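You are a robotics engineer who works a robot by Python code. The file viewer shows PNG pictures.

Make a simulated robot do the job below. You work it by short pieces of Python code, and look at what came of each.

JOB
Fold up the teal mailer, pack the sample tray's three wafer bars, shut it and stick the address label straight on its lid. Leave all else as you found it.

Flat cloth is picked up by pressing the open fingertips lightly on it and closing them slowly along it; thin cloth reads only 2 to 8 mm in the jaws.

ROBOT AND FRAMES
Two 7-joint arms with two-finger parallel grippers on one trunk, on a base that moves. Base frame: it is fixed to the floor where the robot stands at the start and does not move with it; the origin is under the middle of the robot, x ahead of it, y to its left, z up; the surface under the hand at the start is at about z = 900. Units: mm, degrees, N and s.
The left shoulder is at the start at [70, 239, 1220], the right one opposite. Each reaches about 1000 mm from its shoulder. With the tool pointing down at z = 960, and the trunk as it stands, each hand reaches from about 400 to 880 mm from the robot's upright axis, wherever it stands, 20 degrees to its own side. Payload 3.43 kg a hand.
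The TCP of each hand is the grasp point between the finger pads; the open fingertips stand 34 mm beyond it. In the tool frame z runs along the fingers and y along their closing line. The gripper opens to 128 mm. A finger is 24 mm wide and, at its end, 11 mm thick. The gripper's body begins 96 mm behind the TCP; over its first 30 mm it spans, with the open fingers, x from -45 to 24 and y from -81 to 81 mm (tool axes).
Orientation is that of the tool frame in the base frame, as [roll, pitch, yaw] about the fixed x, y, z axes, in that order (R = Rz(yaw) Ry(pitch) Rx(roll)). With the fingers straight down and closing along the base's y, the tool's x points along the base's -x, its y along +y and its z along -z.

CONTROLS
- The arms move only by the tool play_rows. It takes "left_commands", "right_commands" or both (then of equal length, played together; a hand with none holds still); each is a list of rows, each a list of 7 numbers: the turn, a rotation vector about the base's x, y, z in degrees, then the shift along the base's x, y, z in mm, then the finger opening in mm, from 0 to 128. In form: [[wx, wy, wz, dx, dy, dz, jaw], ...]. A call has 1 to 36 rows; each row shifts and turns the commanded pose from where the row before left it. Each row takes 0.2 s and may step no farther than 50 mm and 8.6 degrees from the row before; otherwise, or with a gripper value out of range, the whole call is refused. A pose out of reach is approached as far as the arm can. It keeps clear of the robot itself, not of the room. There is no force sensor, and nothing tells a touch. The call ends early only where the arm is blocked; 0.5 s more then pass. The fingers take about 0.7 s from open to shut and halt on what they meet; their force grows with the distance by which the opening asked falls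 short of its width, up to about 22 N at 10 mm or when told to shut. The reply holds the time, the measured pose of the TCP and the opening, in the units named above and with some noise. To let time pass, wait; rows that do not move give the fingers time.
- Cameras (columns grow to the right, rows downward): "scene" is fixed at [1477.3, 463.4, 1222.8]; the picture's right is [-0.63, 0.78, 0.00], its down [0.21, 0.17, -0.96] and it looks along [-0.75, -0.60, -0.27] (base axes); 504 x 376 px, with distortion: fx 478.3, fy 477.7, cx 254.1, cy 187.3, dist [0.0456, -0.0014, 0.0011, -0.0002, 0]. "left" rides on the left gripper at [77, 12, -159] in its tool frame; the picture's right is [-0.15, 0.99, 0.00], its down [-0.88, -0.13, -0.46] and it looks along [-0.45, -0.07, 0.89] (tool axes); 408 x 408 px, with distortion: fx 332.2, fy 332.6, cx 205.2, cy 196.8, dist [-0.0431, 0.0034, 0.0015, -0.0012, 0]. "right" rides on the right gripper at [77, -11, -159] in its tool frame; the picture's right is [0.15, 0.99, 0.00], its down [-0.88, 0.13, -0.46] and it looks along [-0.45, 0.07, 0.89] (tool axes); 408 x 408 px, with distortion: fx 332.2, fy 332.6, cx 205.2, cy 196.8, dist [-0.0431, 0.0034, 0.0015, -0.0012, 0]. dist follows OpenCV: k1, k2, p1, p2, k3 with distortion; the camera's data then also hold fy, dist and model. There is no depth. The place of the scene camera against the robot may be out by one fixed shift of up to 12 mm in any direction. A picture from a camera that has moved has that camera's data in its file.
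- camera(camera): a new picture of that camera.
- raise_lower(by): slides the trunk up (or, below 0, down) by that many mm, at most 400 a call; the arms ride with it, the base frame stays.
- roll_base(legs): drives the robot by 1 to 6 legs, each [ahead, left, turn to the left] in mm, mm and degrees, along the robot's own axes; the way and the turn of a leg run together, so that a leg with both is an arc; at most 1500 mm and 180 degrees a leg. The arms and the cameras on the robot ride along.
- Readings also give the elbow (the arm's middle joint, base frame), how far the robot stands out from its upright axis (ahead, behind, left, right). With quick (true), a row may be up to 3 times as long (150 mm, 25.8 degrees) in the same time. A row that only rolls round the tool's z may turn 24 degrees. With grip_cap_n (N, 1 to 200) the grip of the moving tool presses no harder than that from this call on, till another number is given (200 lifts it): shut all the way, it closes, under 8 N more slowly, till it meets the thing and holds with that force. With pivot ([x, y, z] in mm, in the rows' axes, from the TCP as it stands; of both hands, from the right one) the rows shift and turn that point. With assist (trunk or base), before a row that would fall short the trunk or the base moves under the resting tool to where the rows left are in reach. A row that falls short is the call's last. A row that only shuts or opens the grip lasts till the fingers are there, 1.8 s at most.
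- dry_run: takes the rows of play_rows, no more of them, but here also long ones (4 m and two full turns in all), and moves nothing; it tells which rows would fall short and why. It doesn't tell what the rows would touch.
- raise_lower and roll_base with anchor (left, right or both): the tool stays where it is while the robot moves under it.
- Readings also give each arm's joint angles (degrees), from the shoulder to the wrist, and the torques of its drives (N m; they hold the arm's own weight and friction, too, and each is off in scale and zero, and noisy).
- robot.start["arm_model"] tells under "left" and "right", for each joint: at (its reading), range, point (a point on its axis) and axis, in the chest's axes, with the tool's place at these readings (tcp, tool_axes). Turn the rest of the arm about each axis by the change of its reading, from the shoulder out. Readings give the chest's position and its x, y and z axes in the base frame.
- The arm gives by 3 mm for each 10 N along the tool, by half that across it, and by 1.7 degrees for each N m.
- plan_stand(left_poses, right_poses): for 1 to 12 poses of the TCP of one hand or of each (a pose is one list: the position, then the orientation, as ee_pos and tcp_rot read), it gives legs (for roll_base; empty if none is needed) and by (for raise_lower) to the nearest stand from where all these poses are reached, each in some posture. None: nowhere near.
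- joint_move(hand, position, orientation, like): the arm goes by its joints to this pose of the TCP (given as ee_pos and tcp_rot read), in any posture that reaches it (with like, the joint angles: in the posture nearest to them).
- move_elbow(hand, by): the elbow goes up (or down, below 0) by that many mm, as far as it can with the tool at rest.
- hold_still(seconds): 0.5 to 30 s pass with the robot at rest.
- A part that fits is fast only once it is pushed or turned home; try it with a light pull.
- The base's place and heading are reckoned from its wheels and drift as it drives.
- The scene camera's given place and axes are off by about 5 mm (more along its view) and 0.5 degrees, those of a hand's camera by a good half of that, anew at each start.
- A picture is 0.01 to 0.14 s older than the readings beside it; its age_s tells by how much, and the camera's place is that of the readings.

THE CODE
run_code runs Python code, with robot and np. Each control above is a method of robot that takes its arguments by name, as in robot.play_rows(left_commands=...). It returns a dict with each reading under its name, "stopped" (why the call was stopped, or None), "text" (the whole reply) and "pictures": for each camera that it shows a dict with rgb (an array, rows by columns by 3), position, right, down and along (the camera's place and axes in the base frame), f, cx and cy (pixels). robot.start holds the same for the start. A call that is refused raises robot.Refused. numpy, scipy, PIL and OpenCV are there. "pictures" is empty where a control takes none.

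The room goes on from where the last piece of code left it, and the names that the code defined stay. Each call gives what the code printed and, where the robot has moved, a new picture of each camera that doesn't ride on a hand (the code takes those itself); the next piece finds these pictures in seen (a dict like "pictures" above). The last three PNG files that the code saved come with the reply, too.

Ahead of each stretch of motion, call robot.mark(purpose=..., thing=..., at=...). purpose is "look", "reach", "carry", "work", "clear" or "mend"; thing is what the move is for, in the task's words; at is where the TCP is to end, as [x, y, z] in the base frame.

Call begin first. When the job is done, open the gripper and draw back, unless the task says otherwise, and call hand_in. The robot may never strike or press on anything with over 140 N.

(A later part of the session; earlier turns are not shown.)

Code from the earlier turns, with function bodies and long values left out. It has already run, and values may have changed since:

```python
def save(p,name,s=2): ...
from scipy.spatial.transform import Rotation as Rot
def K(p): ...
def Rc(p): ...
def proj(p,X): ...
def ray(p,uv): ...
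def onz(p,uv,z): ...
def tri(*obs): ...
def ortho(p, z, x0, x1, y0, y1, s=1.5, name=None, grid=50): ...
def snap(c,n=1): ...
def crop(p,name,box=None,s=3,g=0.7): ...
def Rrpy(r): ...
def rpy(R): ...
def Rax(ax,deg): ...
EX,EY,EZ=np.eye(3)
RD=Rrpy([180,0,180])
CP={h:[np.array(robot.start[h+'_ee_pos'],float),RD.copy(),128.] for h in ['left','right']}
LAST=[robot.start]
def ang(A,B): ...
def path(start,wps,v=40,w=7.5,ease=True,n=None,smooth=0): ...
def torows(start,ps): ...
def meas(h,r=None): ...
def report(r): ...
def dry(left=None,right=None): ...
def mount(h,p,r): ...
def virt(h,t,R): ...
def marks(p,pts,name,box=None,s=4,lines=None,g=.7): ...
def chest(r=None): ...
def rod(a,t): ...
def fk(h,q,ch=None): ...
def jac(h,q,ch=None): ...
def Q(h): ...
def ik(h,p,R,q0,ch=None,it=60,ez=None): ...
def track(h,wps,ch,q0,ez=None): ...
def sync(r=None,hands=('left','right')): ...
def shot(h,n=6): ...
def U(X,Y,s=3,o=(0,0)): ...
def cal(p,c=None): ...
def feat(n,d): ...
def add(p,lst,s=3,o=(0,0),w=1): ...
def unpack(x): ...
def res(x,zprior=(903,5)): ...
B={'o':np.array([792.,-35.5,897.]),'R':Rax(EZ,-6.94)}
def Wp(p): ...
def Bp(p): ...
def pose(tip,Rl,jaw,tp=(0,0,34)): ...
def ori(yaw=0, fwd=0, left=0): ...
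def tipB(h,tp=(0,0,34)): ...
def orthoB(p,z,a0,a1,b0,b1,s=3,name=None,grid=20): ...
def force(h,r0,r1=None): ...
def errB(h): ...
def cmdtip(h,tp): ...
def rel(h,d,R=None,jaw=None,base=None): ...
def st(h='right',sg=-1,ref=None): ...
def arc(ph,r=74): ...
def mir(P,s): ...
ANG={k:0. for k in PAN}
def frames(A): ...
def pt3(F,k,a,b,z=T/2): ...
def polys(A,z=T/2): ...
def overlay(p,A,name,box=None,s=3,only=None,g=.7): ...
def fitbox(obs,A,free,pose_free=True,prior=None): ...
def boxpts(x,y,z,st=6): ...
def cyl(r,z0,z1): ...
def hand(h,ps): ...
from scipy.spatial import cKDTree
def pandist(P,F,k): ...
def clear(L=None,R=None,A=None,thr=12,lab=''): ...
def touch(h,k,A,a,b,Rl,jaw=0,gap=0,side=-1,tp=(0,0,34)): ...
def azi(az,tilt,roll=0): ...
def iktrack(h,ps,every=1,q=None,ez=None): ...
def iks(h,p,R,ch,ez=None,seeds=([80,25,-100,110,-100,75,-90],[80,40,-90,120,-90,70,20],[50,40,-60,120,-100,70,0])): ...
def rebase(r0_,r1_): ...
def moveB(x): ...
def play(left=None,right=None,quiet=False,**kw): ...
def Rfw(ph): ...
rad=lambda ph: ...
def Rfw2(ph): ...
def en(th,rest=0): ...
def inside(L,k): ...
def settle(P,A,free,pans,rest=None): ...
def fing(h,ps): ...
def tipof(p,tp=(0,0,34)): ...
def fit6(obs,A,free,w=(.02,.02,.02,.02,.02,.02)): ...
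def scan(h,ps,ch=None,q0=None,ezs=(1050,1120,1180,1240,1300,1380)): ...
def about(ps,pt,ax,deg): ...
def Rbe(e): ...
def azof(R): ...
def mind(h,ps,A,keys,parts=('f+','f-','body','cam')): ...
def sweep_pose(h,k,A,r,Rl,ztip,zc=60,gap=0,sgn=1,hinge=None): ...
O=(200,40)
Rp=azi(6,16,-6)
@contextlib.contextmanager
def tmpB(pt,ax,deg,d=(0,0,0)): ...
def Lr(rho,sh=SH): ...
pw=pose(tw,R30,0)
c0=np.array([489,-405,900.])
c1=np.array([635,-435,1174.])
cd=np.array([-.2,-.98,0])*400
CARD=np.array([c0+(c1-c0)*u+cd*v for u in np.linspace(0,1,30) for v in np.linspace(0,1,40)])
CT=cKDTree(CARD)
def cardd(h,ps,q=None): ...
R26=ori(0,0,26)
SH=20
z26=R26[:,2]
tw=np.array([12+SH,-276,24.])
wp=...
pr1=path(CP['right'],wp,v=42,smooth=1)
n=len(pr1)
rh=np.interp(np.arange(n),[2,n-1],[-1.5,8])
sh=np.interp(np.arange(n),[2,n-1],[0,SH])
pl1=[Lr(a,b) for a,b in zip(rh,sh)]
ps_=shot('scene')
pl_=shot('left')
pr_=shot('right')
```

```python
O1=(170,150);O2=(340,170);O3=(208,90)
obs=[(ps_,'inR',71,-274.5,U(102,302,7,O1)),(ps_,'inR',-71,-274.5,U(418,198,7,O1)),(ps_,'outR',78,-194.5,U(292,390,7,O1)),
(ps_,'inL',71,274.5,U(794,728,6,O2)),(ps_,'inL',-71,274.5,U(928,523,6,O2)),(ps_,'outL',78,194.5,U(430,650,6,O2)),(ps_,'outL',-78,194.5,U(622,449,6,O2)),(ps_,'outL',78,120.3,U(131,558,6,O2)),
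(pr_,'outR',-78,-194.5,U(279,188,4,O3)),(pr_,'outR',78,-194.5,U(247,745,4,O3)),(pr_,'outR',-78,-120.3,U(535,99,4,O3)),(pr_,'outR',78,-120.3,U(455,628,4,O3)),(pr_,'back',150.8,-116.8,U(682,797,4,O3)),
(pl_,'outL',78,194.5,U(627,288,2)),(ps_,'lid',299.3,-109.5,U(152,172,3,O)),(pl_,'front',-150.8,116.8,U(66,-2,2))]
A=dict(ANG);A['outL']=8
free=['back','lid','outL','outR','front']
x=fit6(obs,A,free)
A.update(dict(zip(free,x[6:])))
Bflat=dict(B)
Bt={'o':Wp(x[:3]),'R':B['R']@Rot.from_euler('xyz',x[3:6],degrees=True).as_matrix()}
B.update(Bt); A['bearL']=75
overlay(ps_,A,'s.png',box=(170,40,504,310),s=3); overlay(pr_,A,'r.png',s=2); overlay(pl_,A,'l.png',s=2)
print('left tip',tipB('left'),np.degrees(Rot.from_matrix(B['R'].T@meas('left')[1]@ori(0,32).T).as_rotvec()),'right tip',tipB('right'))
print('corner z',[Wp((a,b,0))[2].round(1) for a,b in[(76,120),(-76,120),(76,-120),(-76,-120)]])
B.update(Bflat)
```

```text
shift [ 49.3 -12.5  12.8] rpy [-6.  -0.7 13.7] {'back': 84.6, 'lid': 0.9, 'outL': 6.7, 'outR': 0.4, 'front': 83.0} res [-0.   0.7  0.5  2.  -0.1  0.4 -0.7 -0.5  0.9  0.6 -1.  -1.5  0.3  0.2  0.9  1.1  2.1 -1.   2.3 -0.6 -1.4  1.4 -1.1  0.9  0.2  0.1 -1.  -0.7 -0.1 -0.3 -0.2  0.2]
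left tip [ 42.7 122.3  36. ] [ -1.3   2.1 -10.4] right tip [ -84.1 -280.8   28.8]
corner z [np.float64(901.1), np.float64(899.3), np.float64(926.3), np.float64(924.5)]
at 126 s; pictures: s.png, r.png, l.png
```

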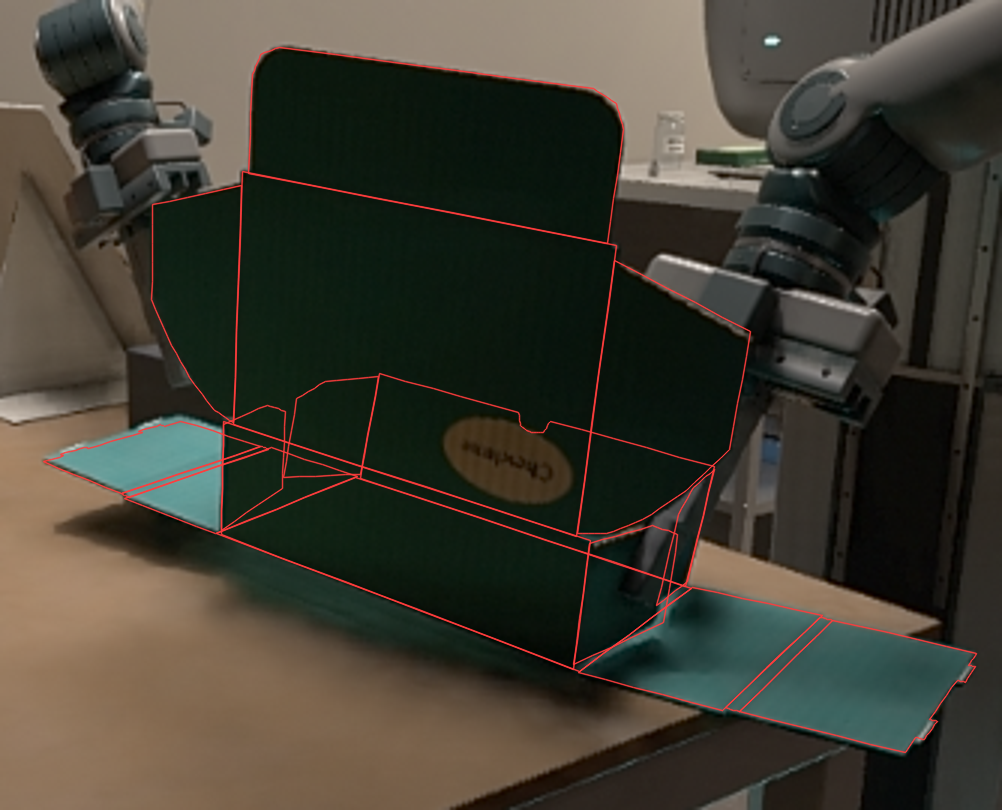

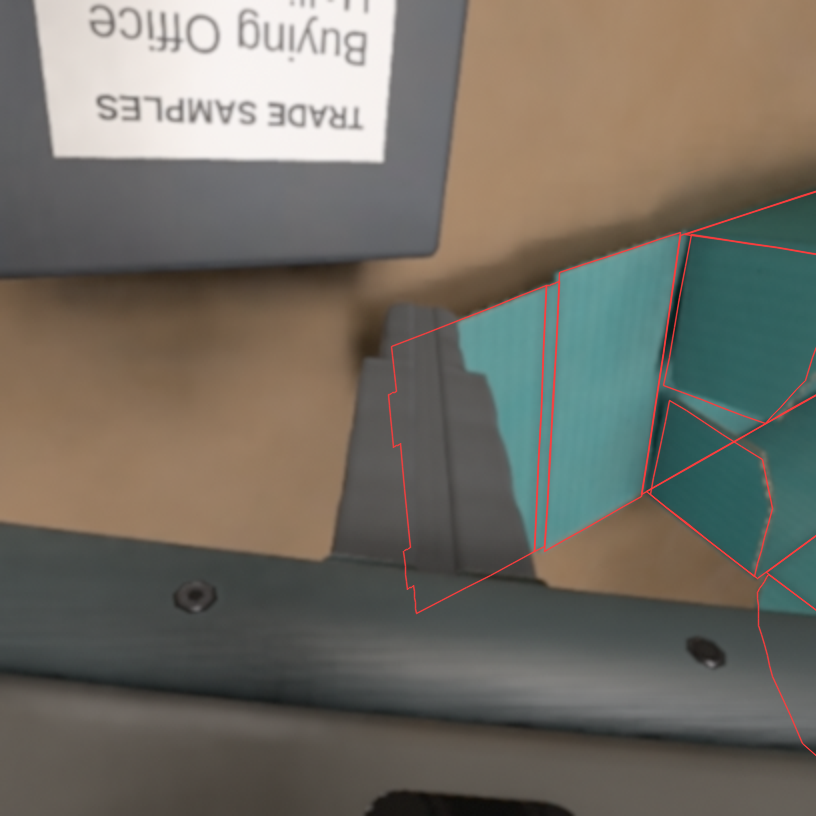

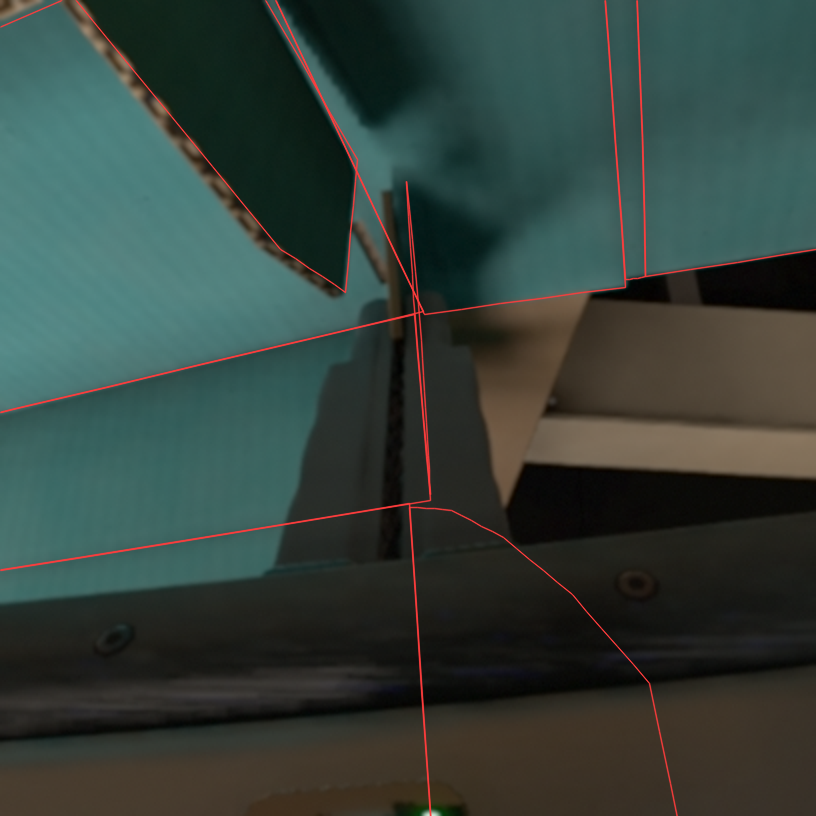

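```python
Lcmd=lambda rho:None
Bprev=dict(B); Lposes={r_:Lr(r_) for r_ in np.round(np.arange(-2,11.01,.1),1)}
def Lr2(r_): return Lposes[np.round(r_,1)+0.0]
pc=Bt['o']+Bt['R']@np.array([0,120.3,0]); yw=np.degrees(np.arctan2(Bt['R'][1,0],Bt['R'][0,0]))
Rz_=Rax(EZ,yw); o=pc-Rz_@np.array([0,120.3,0]); o[2]=900
B['o']=o;B['R']=Rz_; print(B['o'],yw)
ANG.update(back=84.6,lid=.9,front=83,bearL=80,outL=0)
print('right tip',tipof(CP['right']),'left tip',tipB('left'))
def side(s,v,z,th,g,corner='C',a=8,fwd=0):
    """s=-1 right wall, +1 left wall; v inboard of the side crease; C/D outer/inner corner of inner finger; E inner corner of outer finger"""
    y={'C':g/2+11,'D':g/2,'E':-g/2,'M':0}[corner]*(-s)
    return pose((a,s*(120.3-v),z),ori(0,fwd,-s*th),g,(0,y,34))
th=35; sn,cs=np.sin(np.radians(th)),np.cos(np.radians(th))
def wedge(rho,Ez,d,gap=0,s=-1):
    cz=240.6*np.sin(np.radians(rho));cu=-240.6*(1-np.cos(np.radians(rho)))
    Eu=cu+np.sqrt(153.7**2-(Ez-cz)**2); return side(s,-(Eu-d*sn+gap*cs),Ez-d*cs-gap*sn,th,0)
w0=wedge(7.5,51.4,27,7)
pre=[w0[0]-w0[1][:,2]*42,w0[1],0]
pr1=path(CP['right'],[pre,w0],v=30,smooth=1)
for p in pr1:
    print(np.round(tipof(p)),end=' ')
    with tmpB((0,120.3,0),EX,-7.5): clear(None,p,ANG,22)
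cardd('right',pr1); iktrack('right',pr1,2)
arc=[wedge(7.5,51.4,29,0),wedge(5.5,56,28),wedge(3,62,27),wedge(1,68,26),wedge(0,77,25)]
for ph,rr,g in[(34,129,0),(44,128,0),(55,127,0),(66,126,14),(77,124,30),(88,122,46)]:
    arc.append(side(-1,-rr*np.cos(np.radians(ph)),rr*np.sin(np.radians(ph)),th,g))
arc+=[side(-1,13,120,34,60),side(-1,29,113,33,64),side(-1,41,103,32,64)]
for p in arc: print(np.round(tipof(p)),p[2])
iktrack('right',pr1+arc,3)
dry(None,pr1+arc)
```

```text
[763.   38.9 900. ] 1.0773629499908226
right tip [ -84.7 -273.4   70.7] left tip [ 42.3 126.1  36.2]
[ -68. -277.   68.]  r.f+-inR:15 r.f--inR:15
[ -45. -282.   63.]  r.f+-inR:11 r.f--inR:11
[ -19. -288.   58.]  r.f+-inR:10 r.f--inR:13
[   0. -288.   49.]  r.f+-inR:8 r.f--inR:17
[   8. -280.   33.]  r.f+-inR:7 r.f--inR:17
[   8. -270.   19.]  r.f+-inR:7 r.f+-table:19 r.f--inR:17 r.f--table:13
[(72, 50), (58, 53), (51, 42), (21, 61), (14, 76), (21, 86)] [ 779. -386. 1140.]
r 0 e0 [  89   62 -109  102  -71   53 -147] [ 398 -510 1325]
r 2 e0 [  83   55 -103   85  -59   60 -168] [ 438 -487 1299]
r 3 e16 [  66   51  -76   76  -68   74 -169] [ 444 -468 1228]
r 4 e12 [  59   48  -64   74  -75   79 -169] [ 448 -452 1192]
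r 5 e8 [  55   46  -59   74  -79   80 -169] [ 447 -441 1170]
[   8. -263.   21.] 0.0
[   8. -262.   27.] 0.0
[   8. -259.   34.] 0.0
[   8. -254.   40.] 0.0
[   8. -248.   50.] 0.0
[   8. -236.   66.] 0.0
[   8. -221.   83.] 0.0
[   8. -202.   98.] 0.0
[   8. -186.  105.] 14.0
[   8. -169.  106.] 30.0
[   8. -152.  102.] 46.0
[   8. -141.   97.] 60.0
[   8. -127.   90.] 64.0
[   8. -116.   80.] 64.0
r 0 e0 [  89   62 -109  102  -71   53 -147] [ 398 -510 1325]
r 3 e16 [  66   51  -76   76  -68   74 -169] [ 444 -468 1228]
r 4 e12 [  59   48  -64   74  -75   79 -169] [ 448 -452 1192]
r 5 e8 [  55   46  -59   74  -79   80 -169] [ 447 -441 1170]
r 6 e1 [  54   45  -57   75  -81   81 -169] [ 447 -438 1164]
r 9 e0 [  54   45  -56   77  -81   82 -166] [ 448 -440 1169]
r 12 e0 [  57   45  -55   84  -81   83 -159] [ 457 -439 1180]
r 15 e0 [  59   43  -56   89  -83   82 -150] [ 473 -427 1182]
r 18 e0 [  59   39  -59   91  -87   80 -145] [ 489 -408 1173]
r 19 e0 [  58   38  -60   92  -89   80 -144] [ 494 -401 1169]
every row is in reach
at 126 s; pictures: scene
```

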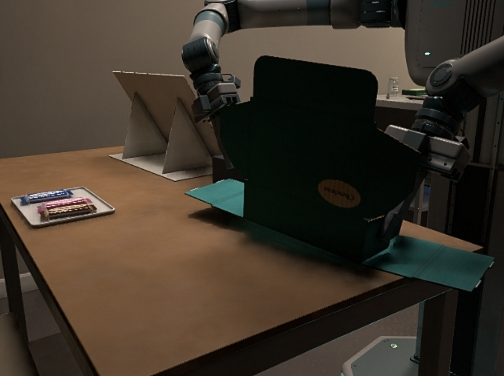

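```python
def armcard(pts,p):
    P=np.vstack([np.linspace(pts[3],pts[5],40),np.linspace(pts[5],p[0],25)]); return CT.query(P)[0].min()
for th_ in(22,26,32):
  for yw_ in(0,-15,-30):
    for fw in(0,12):
      Rl=Rax(EX,th_)@Rax(EY,-fw)@Rax(EZ,yw_)@RD; out=[]
      for tip in[(8,-274,24),(8,-285,52)]:
        p=pose(tip,Rl,0)
        for ez in(1310,1360):
            q,e,pts=ik('right',p[0],p[1],Q('right'),None,80,ez); out.append('e%.0f q7 %.0f z%.0f c%.0f'%(e,q[6],pts[3,2],armcard(pts,p)))
      print(th_,yw_,fw,' | '.join(out))
print({k:v for k,v in LAST[0].items() if k not in('text','pictures')})
```

```text
22 0 0 e0 q7 -163 z1295 c72 | e0 q7 -166 z1326 c86 | e0 q7 -162 z1299 c81 | e0 q7 -165 z1334 c96
22 0 12 e0 q7 -153 z1302 c65 | e0 q7 -156 z1337 c74 | e0 q7 -154 z1304 c72 | e0 q7 -156 z1343 c82
22 -15 0 e0 q7 -148 z1300 c74 | e0 q7 -152 z1334 c90 | e0 q7 -148 z1303 c83 | e0 q7 -151 z1340 c99
22 -15 12 e0 q7 -139 z1304 c65 | e0 q7 -141 z1340 c75 | e0 q7 -139 z1306 c72 | e0 q7 -142 z1346 c83
22 -30 0 e0 q7 -134 z1302 c75 | e0 q7 -138 z1337 c92 | e0 q7 -133 z1305 c83 | e0 q7 -137 z1344 c100
22 -30 12 e0 q7 -124 z1304 c65 | e0 q7 -127 z1342 c76 | e0 q7 -124 z1307 c72 | e0 q7 -127 z1347 c83
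26 0 0 e0 q7 -168 z1289 c60 | e6 q7 -169 z1308 c69 | e0 q7 -167 z1294 c70 | e4 q7 -169 z1321 c82
26 0 12 e0 q7 -160 z1298 c51 | e0 q7 -163 z1330 c60 | e0 q7 -160 z1301 c59 | e0 q7 -163 z1337 c69
26 -15 0 e0 q7 -154 z1296 c63 | e0 q7 -158 z1327 c78 | e0 q7 -153 z1300 c73 | e0 q7 -157 z1335 c88
26 -15 12 e0 q7 -145 z1301 c52 | e0 q7 -149 z1336 c61 | e0 q7 -145 z1304 c60 | e0 q7 -149 z1342 c70
26 -30 0 e0 q7 -139 z1300 c65 | e0 q7 -144 z1333 c80 | e0 q7 -138 z1304 c74 | e0 q7 -142 z1340 c90
26 -30 12 e0 q7 -130 z1303 c53 | e0 q7 -135 z1339 c62 | e0 q7 -130 z1306 c60 | e0 q7 -134 z1345 c71
32 0 0 e19 q7 -169 z1253 c32 | e26 q7 -169 z1266 c37 | e15 q7 -169 z1265 c46 | e23 q7 -169 z1281 c52
32 0 12 e1 q7 -169 z1285 c30 | e10 q7 -169 z1296 c32 | e0 q7 -168 z1292 c39 | e8 q7 -169 z1310 c44
32 -15 0 e0 q7 -162 z1288 c46 | e0 q7 -166 z1315 c59 | e0 q7 -160 z1293 c58 | e0 q7 -164 z1325 c71
32 -15 12 e0 q7 -156 z1294 c32 | e0 q7 -161 z1324 c39 | e0 q7 -154 z1299 c41 | e0 q7 -159 z1333 c50
32 -30 0 e0 q7 -148 z1295 c49 | e0 q7 -153 z1324 c63 | e0 q7 -146 z1300 c60 | e0 q7 -151 z1332 c75
32 -30 12 e0 q7 -141 z1299 c33 | e0 q7 -147 z1330 c41 | e0 q7 -140 z1303 c42 | e0 q7 -145 z1338 c52
{'stopped': None, 'clock': 126.1, 'left_ee_pos': [785.9, 172.4, 964.9], 'left_tcp_rot': [-171.4, 31.5, 175.0], 'left_finger_gap': 2.1, 'left_joint angles': [91.8, 32.9, -123.4, 120.3, -144.0, 59.5, -70.0], 'left_joint torques': [17.47, -3.44, 5.56, 1.01, -0.14, 0.32, -0.39], 'left_elbow': [674.6, 514.0, 1334.4], 'right_ee_pos': [680.1, -252.8, 1000.4], 'right_tcp_rot': [153.9, 0.0, 167.8], 'right_finger_gap': 0.0, 'right_joint angles': [90.8, 64.0, -111.2, 107.7, -75.0, 51.8, -140.8], 'right_joint torques': [13.79, -1.55, 8.66, 1.05, 0.24, -0.05, 0.22], 'right_elbow': [382.7, -516.5, 1330.9], "left joints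 allow a turn about the tool's z of": [120.0, -310.0], "right joints allow a turn about the tool's z of": [320.0, -30.0], 'trunk travel left (down, up)': [-818.0, 122.0], 'robot x, y, heading': [174.1, 128.5, -7.1], 'stands out': [626.0, 299.0, 530.0, 693.0], 'chest position': [181.6, 123.2, 1340.2], 'chest axes': [[0.9918, -0.1279, -0.0032], [0.1279, 0.9918, 0.001], [0.0031, -0.0014, 1.0]]}
at 126 s; pictures: none, as the robot has not moved
```

```python
def side(s,v,z,th,g,corner='C',a=8,fwd=0,yw=0):
    y={'C':g/2+11,'D':g/2,'E':-g/2,'M':0}[corner]*(-s)
    Rl=Rax(EX,-s*th)@Rax(EY,-fwd)@Rax(EZ,yw)@RD
    xs=0 if yw==0 or corner=='M' else 12*np.sign((Rl[:,0]@np.array([0,-s,0])))*(1 if corner=='C' else -1 if corner=='D' else 1)
    ps=pose((a,s*(120.3-v),z),Rl,g,(xs,y,34)); ps[0]=ps[0]+B['R']@np.array([a-tipof(ps)[0],0,0]); return ps
th=24; sn,cs=np.sin(np.radians(th)),np.cos(np.radians(th))
def wedge(rho,Ez,d,gap=0,s=-1,yw=-15):
    cz=240.6*np.sin(np.radians(rho));cu=-240.6*(1-np.cos(np.radians(rho)))
    Eu=cu+np.sqrt(153.7**2-(Ez-cz)**2); return side(s,-(Eu-d*sn+gap*cs),Ez-d*cs-gap*sn,th,0,yw=yw)
w0=wedge(7.5,51.4,27,6)
pre=[w0[0]-w0[1][:,2]*36+B['R']@np.array([-12,-4,0]),w0[1],0]
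pr1=path(CP['right'],[pre,w0],v=30,smooth=1)
for p in pr1:
    print(np.round(tipof(p)),end=' ')
    with tmpB((0,120.3,0),EX,-7.5): clear(None,p,ANG,22)
cardd('right',pr1); iktrack('right',pr1,2)
pl1=[Lr2(x_) for x_ in(8.5,9,9.5)]
r=play(pl1,pr1)
ps_=shot('scene'); pl_=shot('left'); pr_=shot('right')
with tmpB((0,120.3,0),EX,-7.5):
    A=dict(ANG);A['outL']=7.5
    overlay(ps_,A,'s.png',box=(100,20,404,290),s=3); overlay(pr_,A,'r.png',s=2)
```

```text
[ -70. -278.   67.]  r.f+-inR:15 r.f--inR:15
[ -50. -283.   62.]  r.f+-inR:11 r.f--inR:12
[ -27. -290.   57.]  r.f+-inR:8 r.f--inR:13
[  -8. -291.   47.]  r.f+-inR:8 r.f--inR:17
[   3. -285.   32.]  r.f+-inR:7 r.f--inR:18
[   8. -278.   19.]  r.f+-inR:6 r.f+-table:17 r.f--inR:16 r.f--table:13
[(78, 55), (74, 66), (74, 75), (72, 82), (67, 94), (62, 104)] [ 778. -348. 1165.]
r 0 e0 [  90   61 -110  103  -73   53 -143] [ 400 -510 1328]
r 2 e0 [  87   55 -108   90  -67   59 -148] [ 443 -486 1319]
r 4 e0 [  84   49 -106   81  -66   61 -151] [ 476 -461 1300]
r 5 e0 [  82   48 -106   80  -66   60 -151] [ 483 -455 1291]
left pos [780.9 175.2 964.4] err [1.2 0.2 0.1] rot err [ 0.5 -0.7  0.1] gap 2.1 q [  91   34 -123  122 -145   60  -69] elbow [ 671  525 1333]
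right pos [ 776.7 -253.5  948.7] err [ 0.2 -1.1 -1.1] rot err [ 0.2 -0.1  0.3] gap 0.0 q [  85   48 -110   81  -64   58 -152] elbow [ 481 -457 1300]
clock 128.2 stopped None chest [182.6, 124.9, 1336.0]
at 128 s; pictures: scene, s.png, r.png
```

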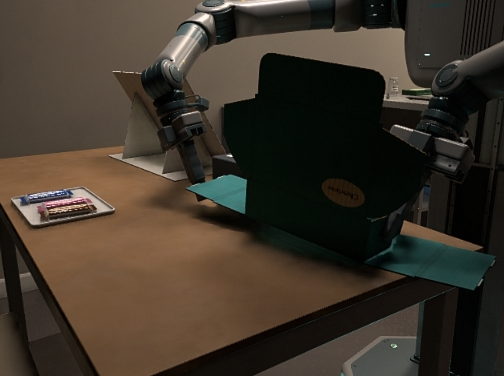

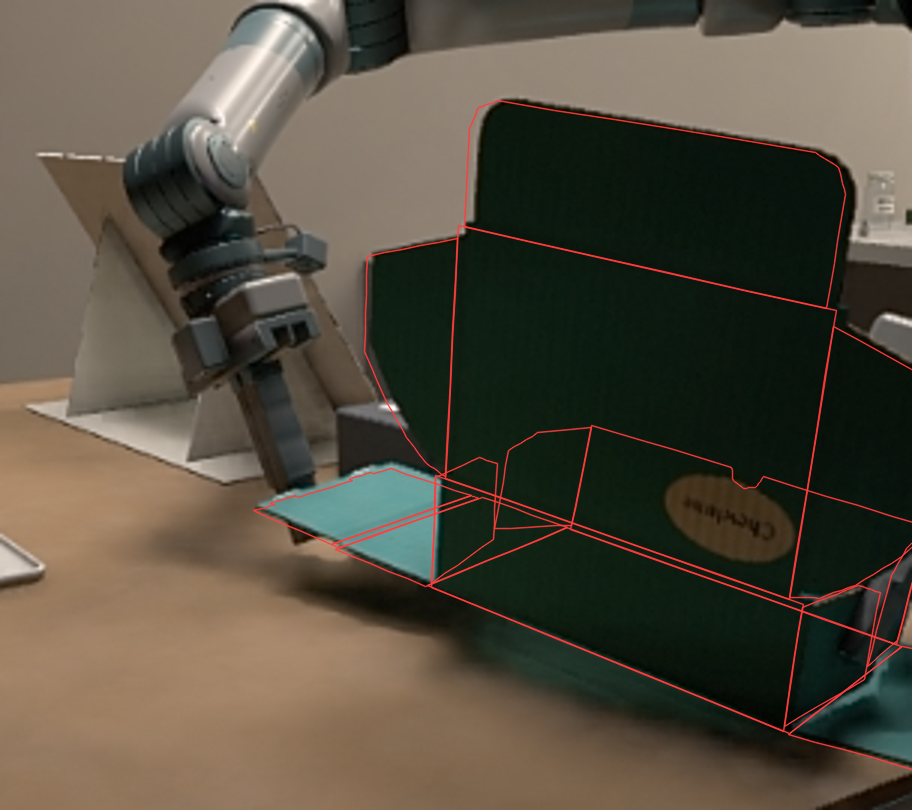

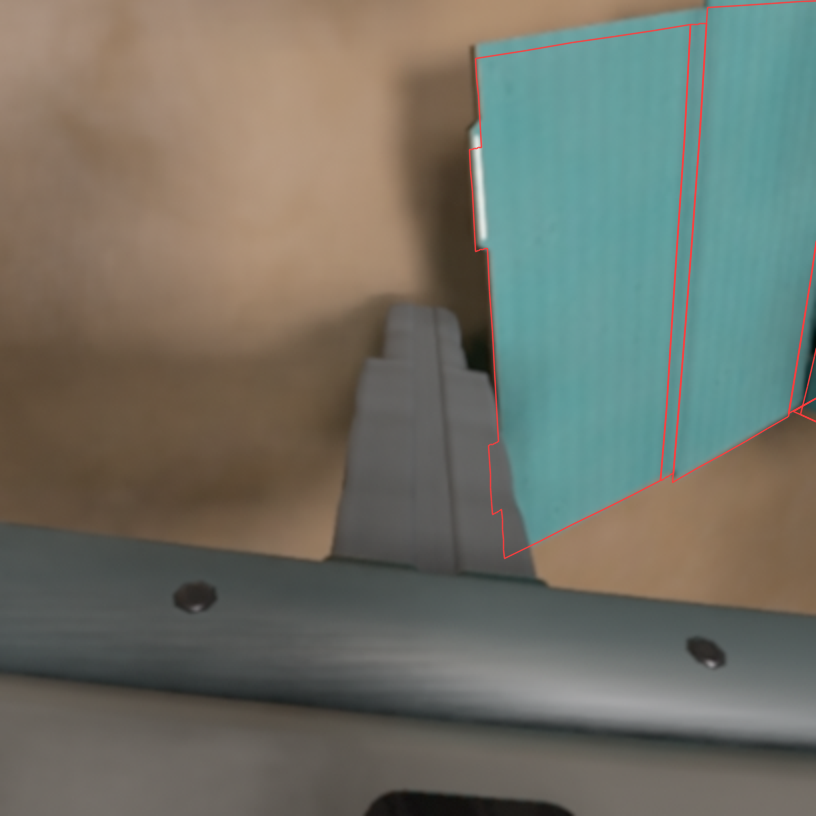

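```python
arc=[wedge(7.7,53,29,0),wedge(6,56,28.5),wedge(4,61,28),wedge(2,67,27),wedge(0,74,26),wedge(0,84,25)]
pl1=[Lr2(x_) for x_ in(9.5,7.8,5.7,3.6,1.4,-.3)]
print([np.round(tipof(p)) for p in arc])
robot.mark(purpose='work',thing='right side wall of the mailer',at=arc[-1][0].tolist())
r=play(pl1,arc)
ps_=shot('scene'); pl_=shot('left'); pr_=shot('right')
A=dict(ANG);A.update(outR=26,spineR=6,inR=6)
overlay(ps_,A,'s.png',box=(100,20,404,290),s=3); overlay(pr_,A,'r.png',s=2)
```

```text
[array([   8., -271.,   21.]), array([   8., -271.,   24.]), array([   8., -268.,   30.]), array([   8., -264.,   37.]), array([   8., -257.,   45.]), array([   8., -251.,   56.])]
left pos [779.3 166.1 964.4] err [2.  1.8 0.5] rot err [-0.4 -0.6  0.6] gap 2.0 q [  93   27 -125  121 -141   68  -68] elbow [ 689  473 1340]
right pos [ 775.  -226.   984.8] err [-1.   0.1 -1.8] rot err [ 0.2 -0.2  0.3] gap 0.0 q [  88   48 -109   86  -66   59 -146] elbow [ 485 -456 1320]
clock 130.0 stopped None chest [182.2, 123.7, 1338.6]
at 130 s; pictures: scene, s.png, r.png
```

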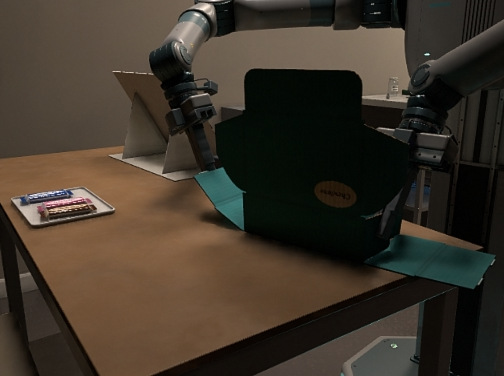

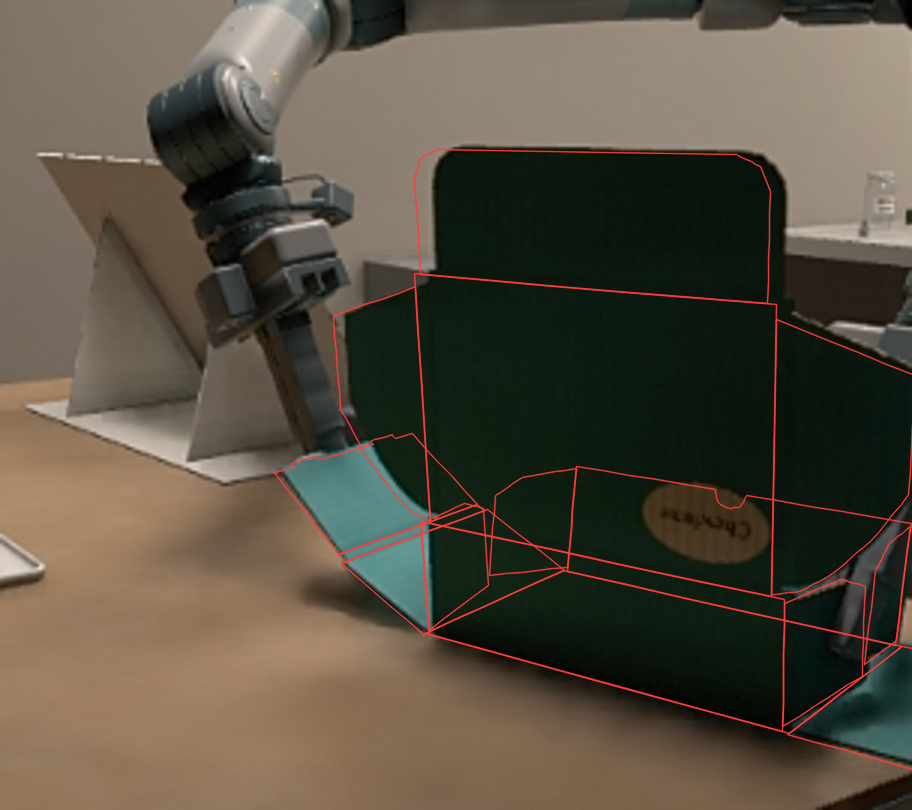

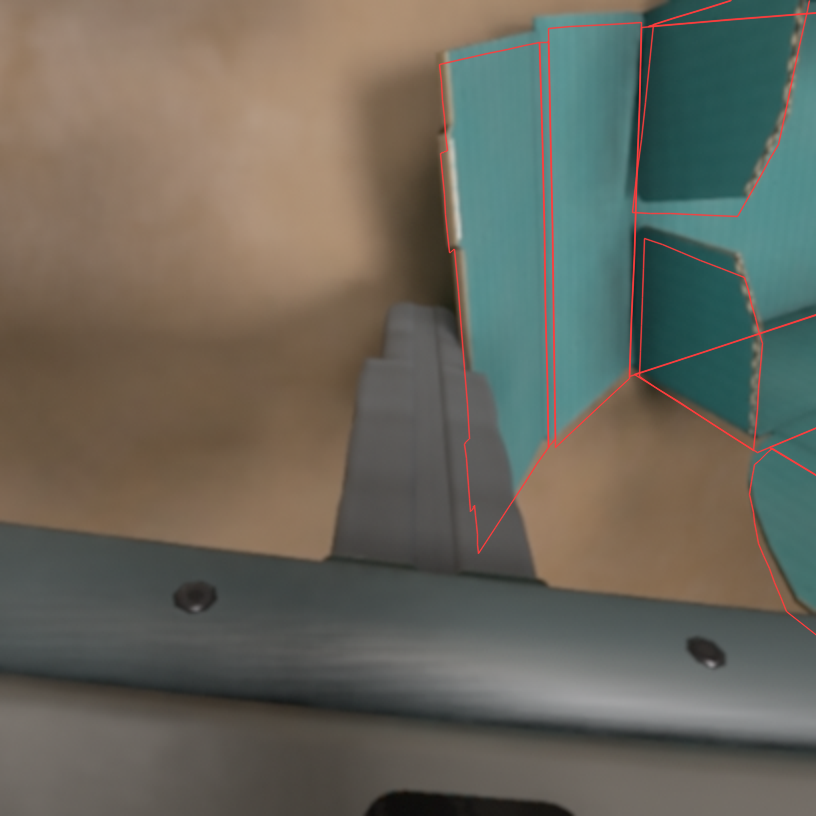

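```python
O=(100,20)
obs=[(pr_,'inR',-71,-274.5,U(447,52,2)),(pr_,'outR',-78,-194.5,U(536,17,2)),(pr_,'outR',78,-194.5,U(551,441,2)),(pr_,'back',150.8,-116.8,U(753,437,2)),(pr_,'outR',-78,-120.3,U(641,14,2)),(pr_,'outR',78,-120.3,U(636,367,2)),
(ps_,'lid',299.3,-109.5,U(427,274,3,O)),(ps_,'lid',299.3,109.5,U(792,301,3,O)),(ps_,'base',76.5,116.8,U(787,729,3,O)),(ps_,'base',76.5,-116.8,U(432,631,3,O)),(ps_,'inR',71,-274.5,U(283,472,3,O)),(ps_,'back',150.8,116.8,U(788,599,3,O)),(ps_,'wingR',270,-174,U(345,316,3,O))]
free=['back','lid','outR','inR']
x=fit6(obs,A,free,w=(.02,.02,.5,.5,.5,.02)); A.update(dict(zip(free,x[6:])))
moveB([x[0],x[1],x[5]]); ANG.update(back=A['back'],lid=A['lid'])
overlay(ps_,A,'s.png',box=(100,20,404,290),s=3); overlay(pr_,A,'r.png',s=2)
F=frames(A); print('wing edge',pt3(F,'wingR',213,-174,2.4),pt3(F,'wingR',168,-140,2.4),pt3(F,'lid',230,-100,2.4)); print(tipof(CP['right']),tipB('right'))
```

```text
shift [-4.6  0.5 -0.8] rpy [0.2 0.1 0.5] {'back': 85.9, 'lid': 2.4, 'outR': 24.2, 'inR': 12.1} res [ 0.1 -0.2  1.   0.8 -0.7 -1.9  2.3  1.1 -0.9 -0.7 -3.5  1.6  0.4 -0.4 -0.6 -0.1  0.7  0.   0.7  1.3 -1.1 -0.1  1.3 -0.8 -0.  -0.2]
B [758.4  39.3 900. ] 1.57
wing edge [  82.5 -174.   137.5] [  81.2 -140.    92.5] [  83.1 -100.   154.5]
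[  10.5 -252.    55.6] [   9.5 -251.7   53.8]
at 130 s; pictures: s.png, r.png
```

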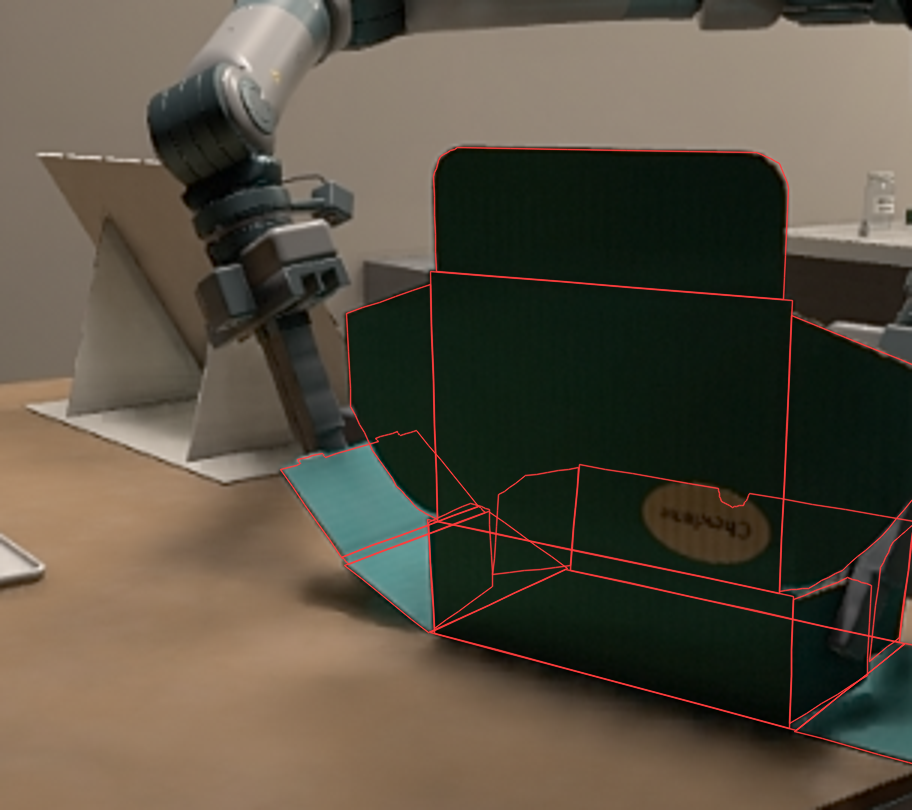

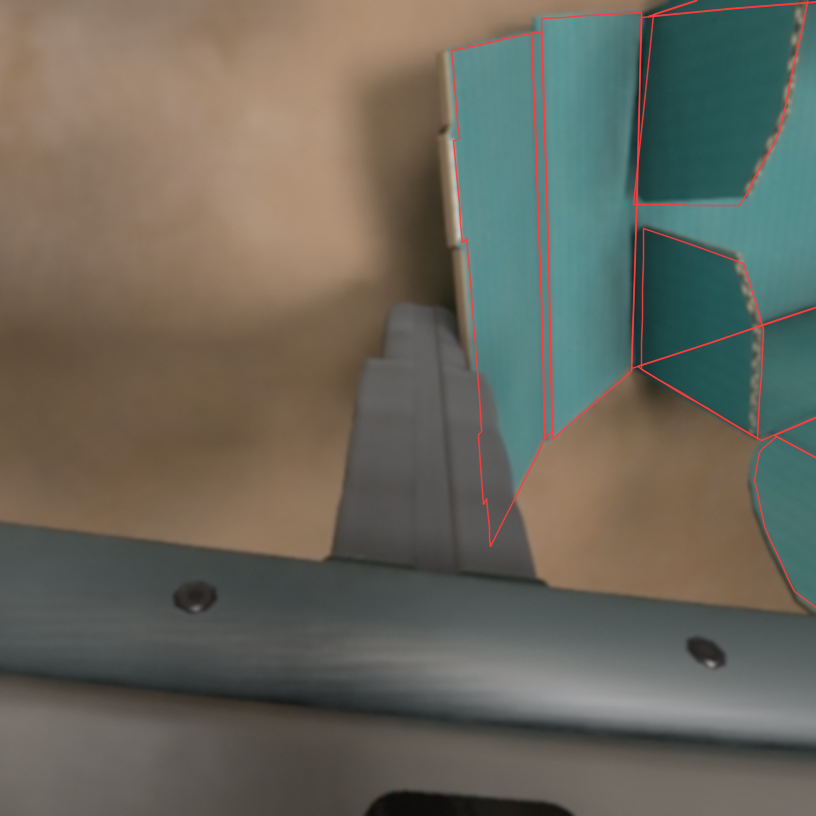

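```python
arc=[]
for ph,rr,g,t_,yw_ in[(33,132.5,0,24,-15),(42,131,0,24,-15),(52,129,0,24,-15),(62,127,8,25,-13),(72,125,20,26,-9),(81,123.5,33,27,-5),(89,122,46,28,-2)]:
    arc.append(side(-1,-rr*np.cos(np.radians(ph)),rr*np.sin(np.radians(ph)),t_,g,a=10,yw=yw_))
cardd('right',arc); iktrack('right',arc,2)
for p in arc[::2]: clear(CP['left'],p,dict(ANG,outR=120),15)
robot.mark(purpose='work',thing='right side wall of the mailer',at=arc[-1][0].tolist())
r=play(None,arc)
ps_=shot('scene'); pl_=shot('left'); pr_=shot('right')
A=dict(ANG);A.update(outR=78,spineR=14,inR=14)
overlay(ps_,A,'s.png',box=(100,20,404,290),s=3); overlay(pr_,A,'r.png',s=2)
```

```text
[(107, 130), (121, 144), (135, 159), (142, 169), (145, 179), (145, 183), (142, 186)] [ 776. -240. 1244.]
r 0 e0 [  89   47 -108   86  -66   61 -145] [ 490 -452 1323]
r 2 e0 [  91   46 -107   90  -67   61 -139] [ 497 -447 1337]
r 4 e0 [  91   45 -105   92  -67   61 -142] [ 504 -440 1335]
r 6 e0 [  88   44 -102   93  -67   60 -147] [ 511 -434 1323]
 l.f+-bearL:0 l.f--bearL:1 hands:278
 l.f+-bearL:0 l.f--bearL:1 hands:254
 l.f+-bearL:0 l.f--bearL:1 hands:214
 l.f+-bearL:0 l.f--bearL:1 hands:178
left pos [779.5 165.8 964.5] err [2.2 1.5 0.6] rot err [-0.4 -0.6  0.5] gap 2.0 q [  93   27 -125  121 -141   68  -68] elbow [ 689  473 1340]
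right pos [ 773.  -129.6 1033.5] err [-0.  -0.5 -2.4] rot err [ 0.1  0.1 -0. ] gap 45.3 q [  92   44 -107   94  -65   58 -148] elbow [ 513 -431 1334]
clock 131.9 stopped None chest [181.3, 124.2, 1336.1]
at 132 s; pictures: scene, s.png, r.png
```

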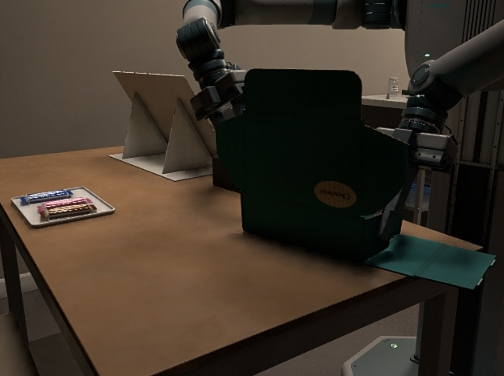

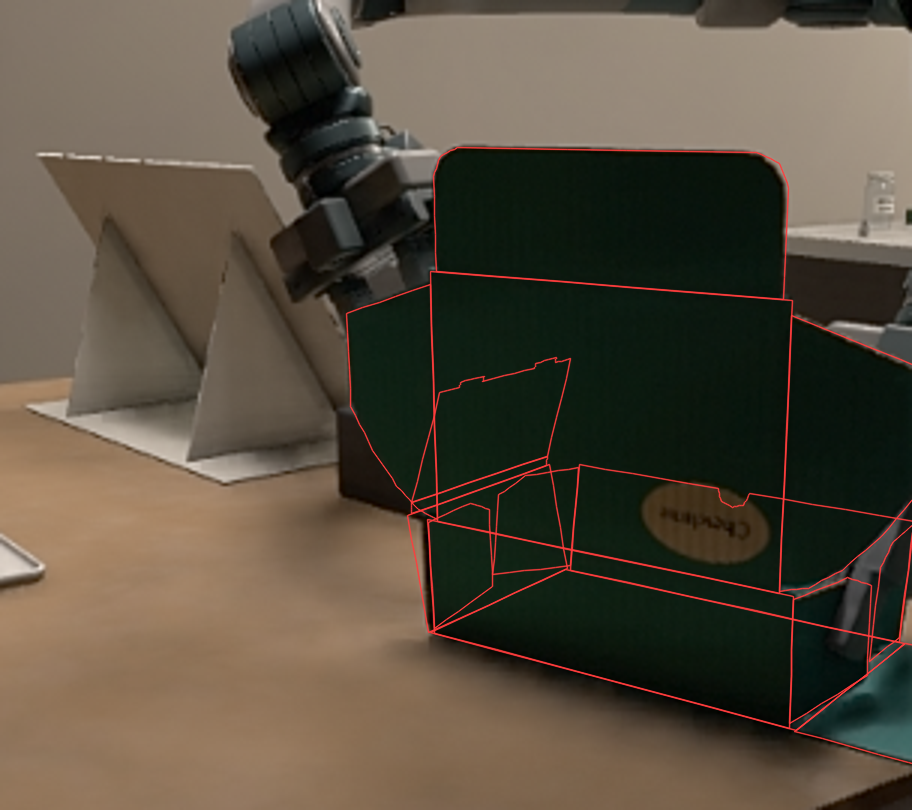

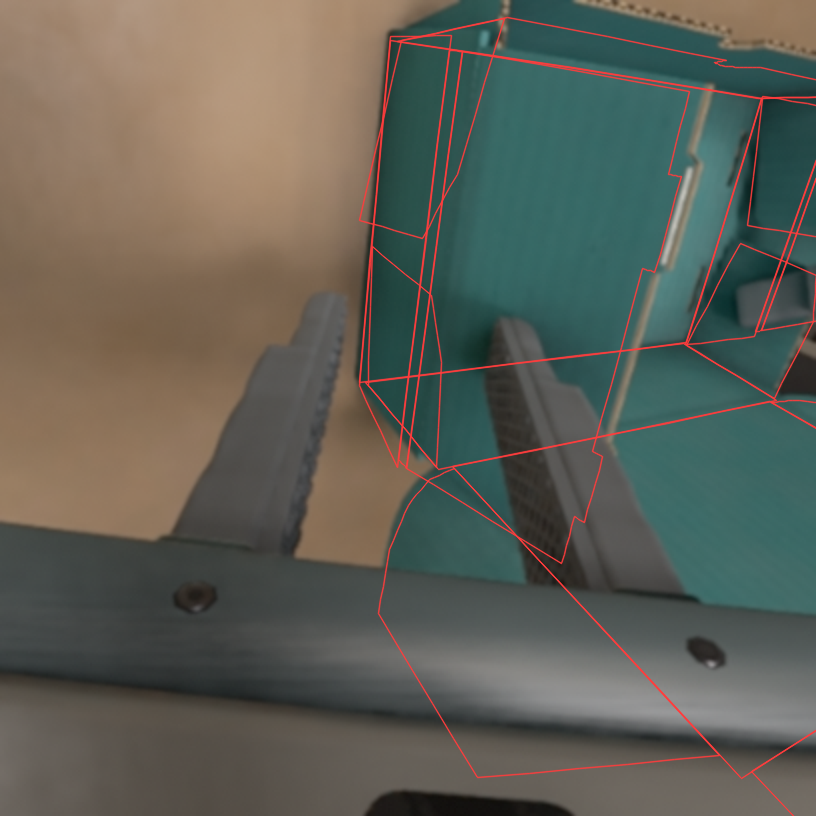

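```python
fold=[side(-1,11,121,29,55,'C',10),side(-1,24,119,30,60,'C',10),side(-1,35,114,30,63,'C',10),side(-1,44,106.5,30,63,'C',10),
      side(-1,40.6,92,30,56,'D',10),side(-1,43,81.5,24,49.5,'D',10),side(-1,42.8,74,19,46.3,'D',10),side(-1,41.2,67,14,43.2,'D',10)]
for p in fold: print(np.round(tipof(p,(0,-p[2]/2,34))+[0,120.3,0]),end=' '); clear(CP['left'],p,dict(ANG,outR=90,spineR=90,inR=90),12)
iktrack('right',fold,3)
r=play(None,fold)
ps_=shot('scene'); pl_=shot('left'); pr_=shot('right')
A=dict(ANG);A.update(outR=90,spineR=56,inR=56,fearR=90,bearR=90,front=80)
overlay(pr_,A,'r.png',s=2); crop(pr_,'r2.png',s=2); overlay(ps_,A,'s.png',box=(150,20,454,290),s=3)
```

```text
[ 10. -47.  89.]  l.f+-bearL:0 l.f--bearL:1 hands:165
[ 10. -37.  84.]  l.f+-bearL:0 l.f--bearL:1 hands:153
[ 10. -29.  77.]  l.f+-bearL:0 l.f--bearL:1 hands:144
[ 10. -20.  70.]  l.f+-bearL:0 l.f--bearL:1 hands:138
[10. -8. 64.]  l.f+-bearL:0 l.f--bearL:1 r.f--fearR:11 r.f--bearR:3 r.f--outR:7 r.f--spineR:12 hands:136
[10. -2. 61.]  l.f+-bearL:0 l.f--bearL:1 r.f--fearR:10 r.f--bearR:0 r.f--outR:1 r.f--spineR:7 r.f--inR:8 hands:134
[10. -1. 59.]  l.f+-bearL:0 l.f--bearL:1 r.f--fearR:10 r.f--bearR:0 r.f--outR:0 r.f--spineR:6 r.f--inR:7 hands:125
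[10. -1. 57.]  l.f+-bearL:0 l.f--bearL:1 r.f--fearR:10 r.f--bearR:0 r.f--outR:0 r.f--spineR:5 r.f--inR:7 hands:112
r 0 e0 [  90   43 -105   93  -65   57 -150] [ 515 -429 1328]
r 3 e0 [  87   41 -104   93  -67   55 -147] [ 526 -417 1312]
r 6 e0 [  91   34 -109   95  -77   57 -135] [ 556 -383 1330]
r 7 e0 [  92   32 -111   95  -81   59 -130] [ 567 -368 1338]
left pos [779.7 166.2 964.5] err [2.4 1.9 0.6] rot err [-0.3 -0.4  0.6] gap 2.0 q [  93   27 -125  120 -142   68  -68] elbow [ 691  470 1342]
right pos [771.5 -70.1 998.2] err [ 0.2 -1.4  3.4] rot err [-0.   0.1 -0.1] gap 43.7 q [  94   32 -114   96  -79   56 -130] elbow [ 567 -367 1357]
clock 134.0 stopped None chest [181.5, 125.6, 1343.0]
at 134 s; pictures: scene, r.png, r2.png, s.png
```

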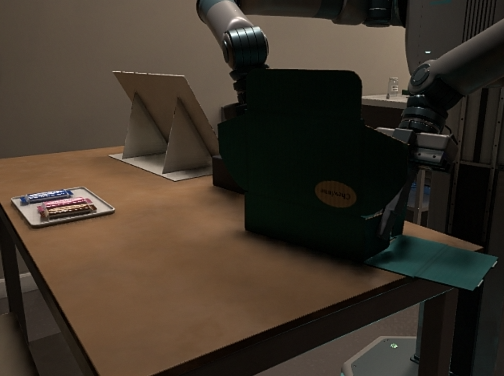

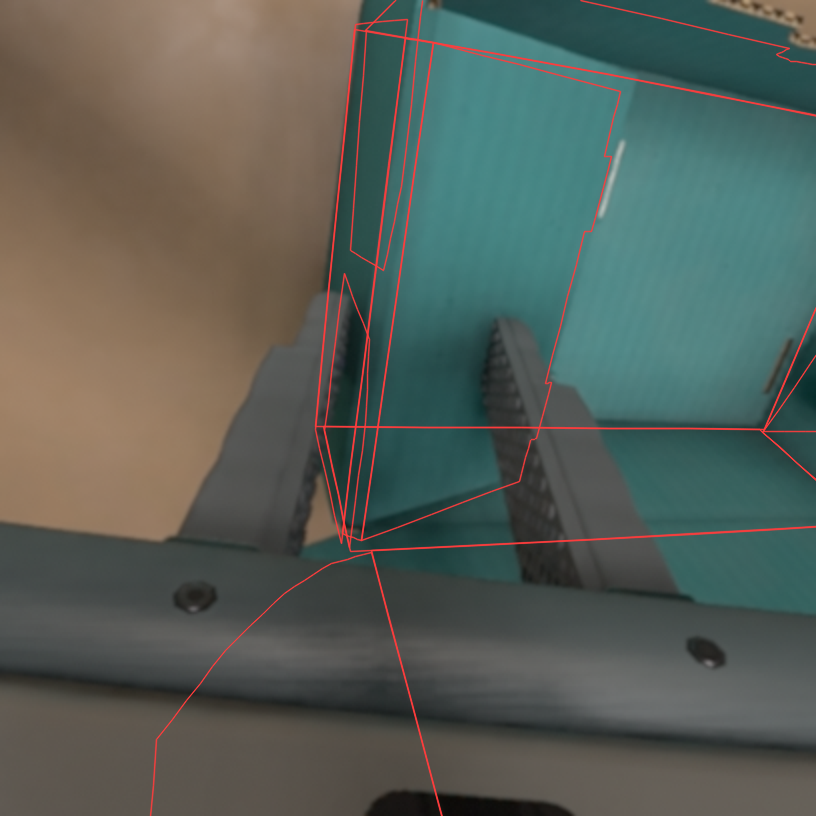

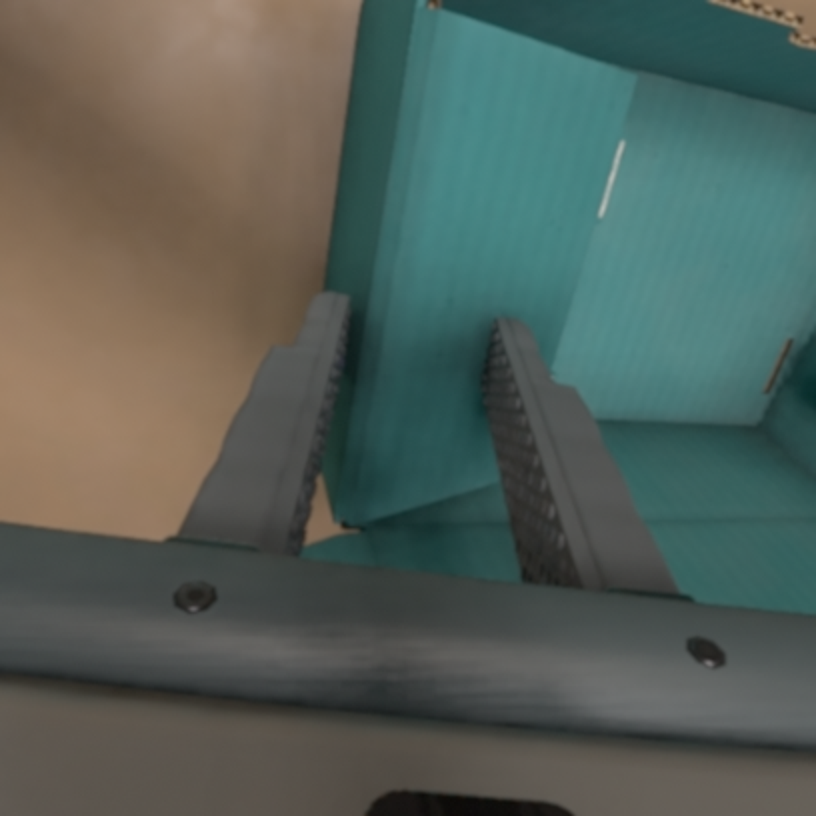

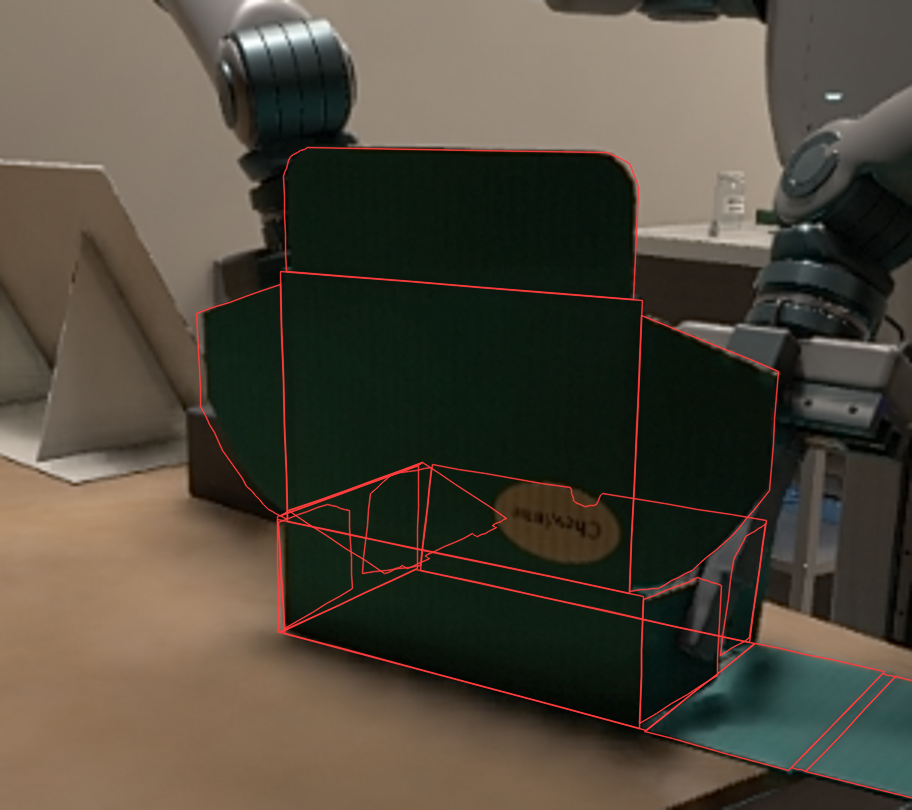

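```python
O=(150,20)
obs=[(pr_,'inR',-71,-274.5,U(637,74,2)),(pr_,'inR',-74,-201.5,U(440,10,2)),(pr_,'inR',74,-201.5,U(362,525,2)),(pr_,'base',40.35,114.2,U(779,366,2)),(pr_,'base',76.5,116.8,U(762,426,2)),(pr_,'front',-150.8,-11,U(804,22,2)),(pr_,'inR',-40,-278,U(612,180,2)),
(ps_,'wingR',270,-174,U(204,313,3,O)),(ps_,'lid',299.3,109.5,U(643,301,3,O)),(ps_,'base',76.5,116.8,U(638,729,3,O)),(ps_,'base',76.5,-116.8,U(286,631,3,O)),(ps_,'outL',78,194.5,U(793,770,3,O))]
free=['back','lid','outR','inR','spineR','front']
x=fit6(obs,A,free,w=(.02,.02,.3,.3,.3,.02)); A.update(dict(zip(free,x[6:])))
crop(pr_,'r.png',box=(170,0,290,60),s=8,g=.6); crop(pl_,'l.png',s=2)
print(tipB('right'))
```

```text
shift [-3.5  2.  -0.9] rpy [-0.2 -0.9 -1.1] {'back': 80.7, 'lid': 8.4, 'outR': 88.3, 'inR': 53.3, 'spineR': 57.6, 'front': 77.9} res [-0.9  0.   0.8  0.4 -1.2 -0.1  1.8 -0.6 -1.   0.2 -0.7 -0.1  0.9  0.2 -0.5 -0.5  0.4  0.1  1.1 -0.4  1.6 -0.6 -1.4  0.4]
[  10.1 -101.5   65.2]
at 134 s; pictures: r.png, l.png
```

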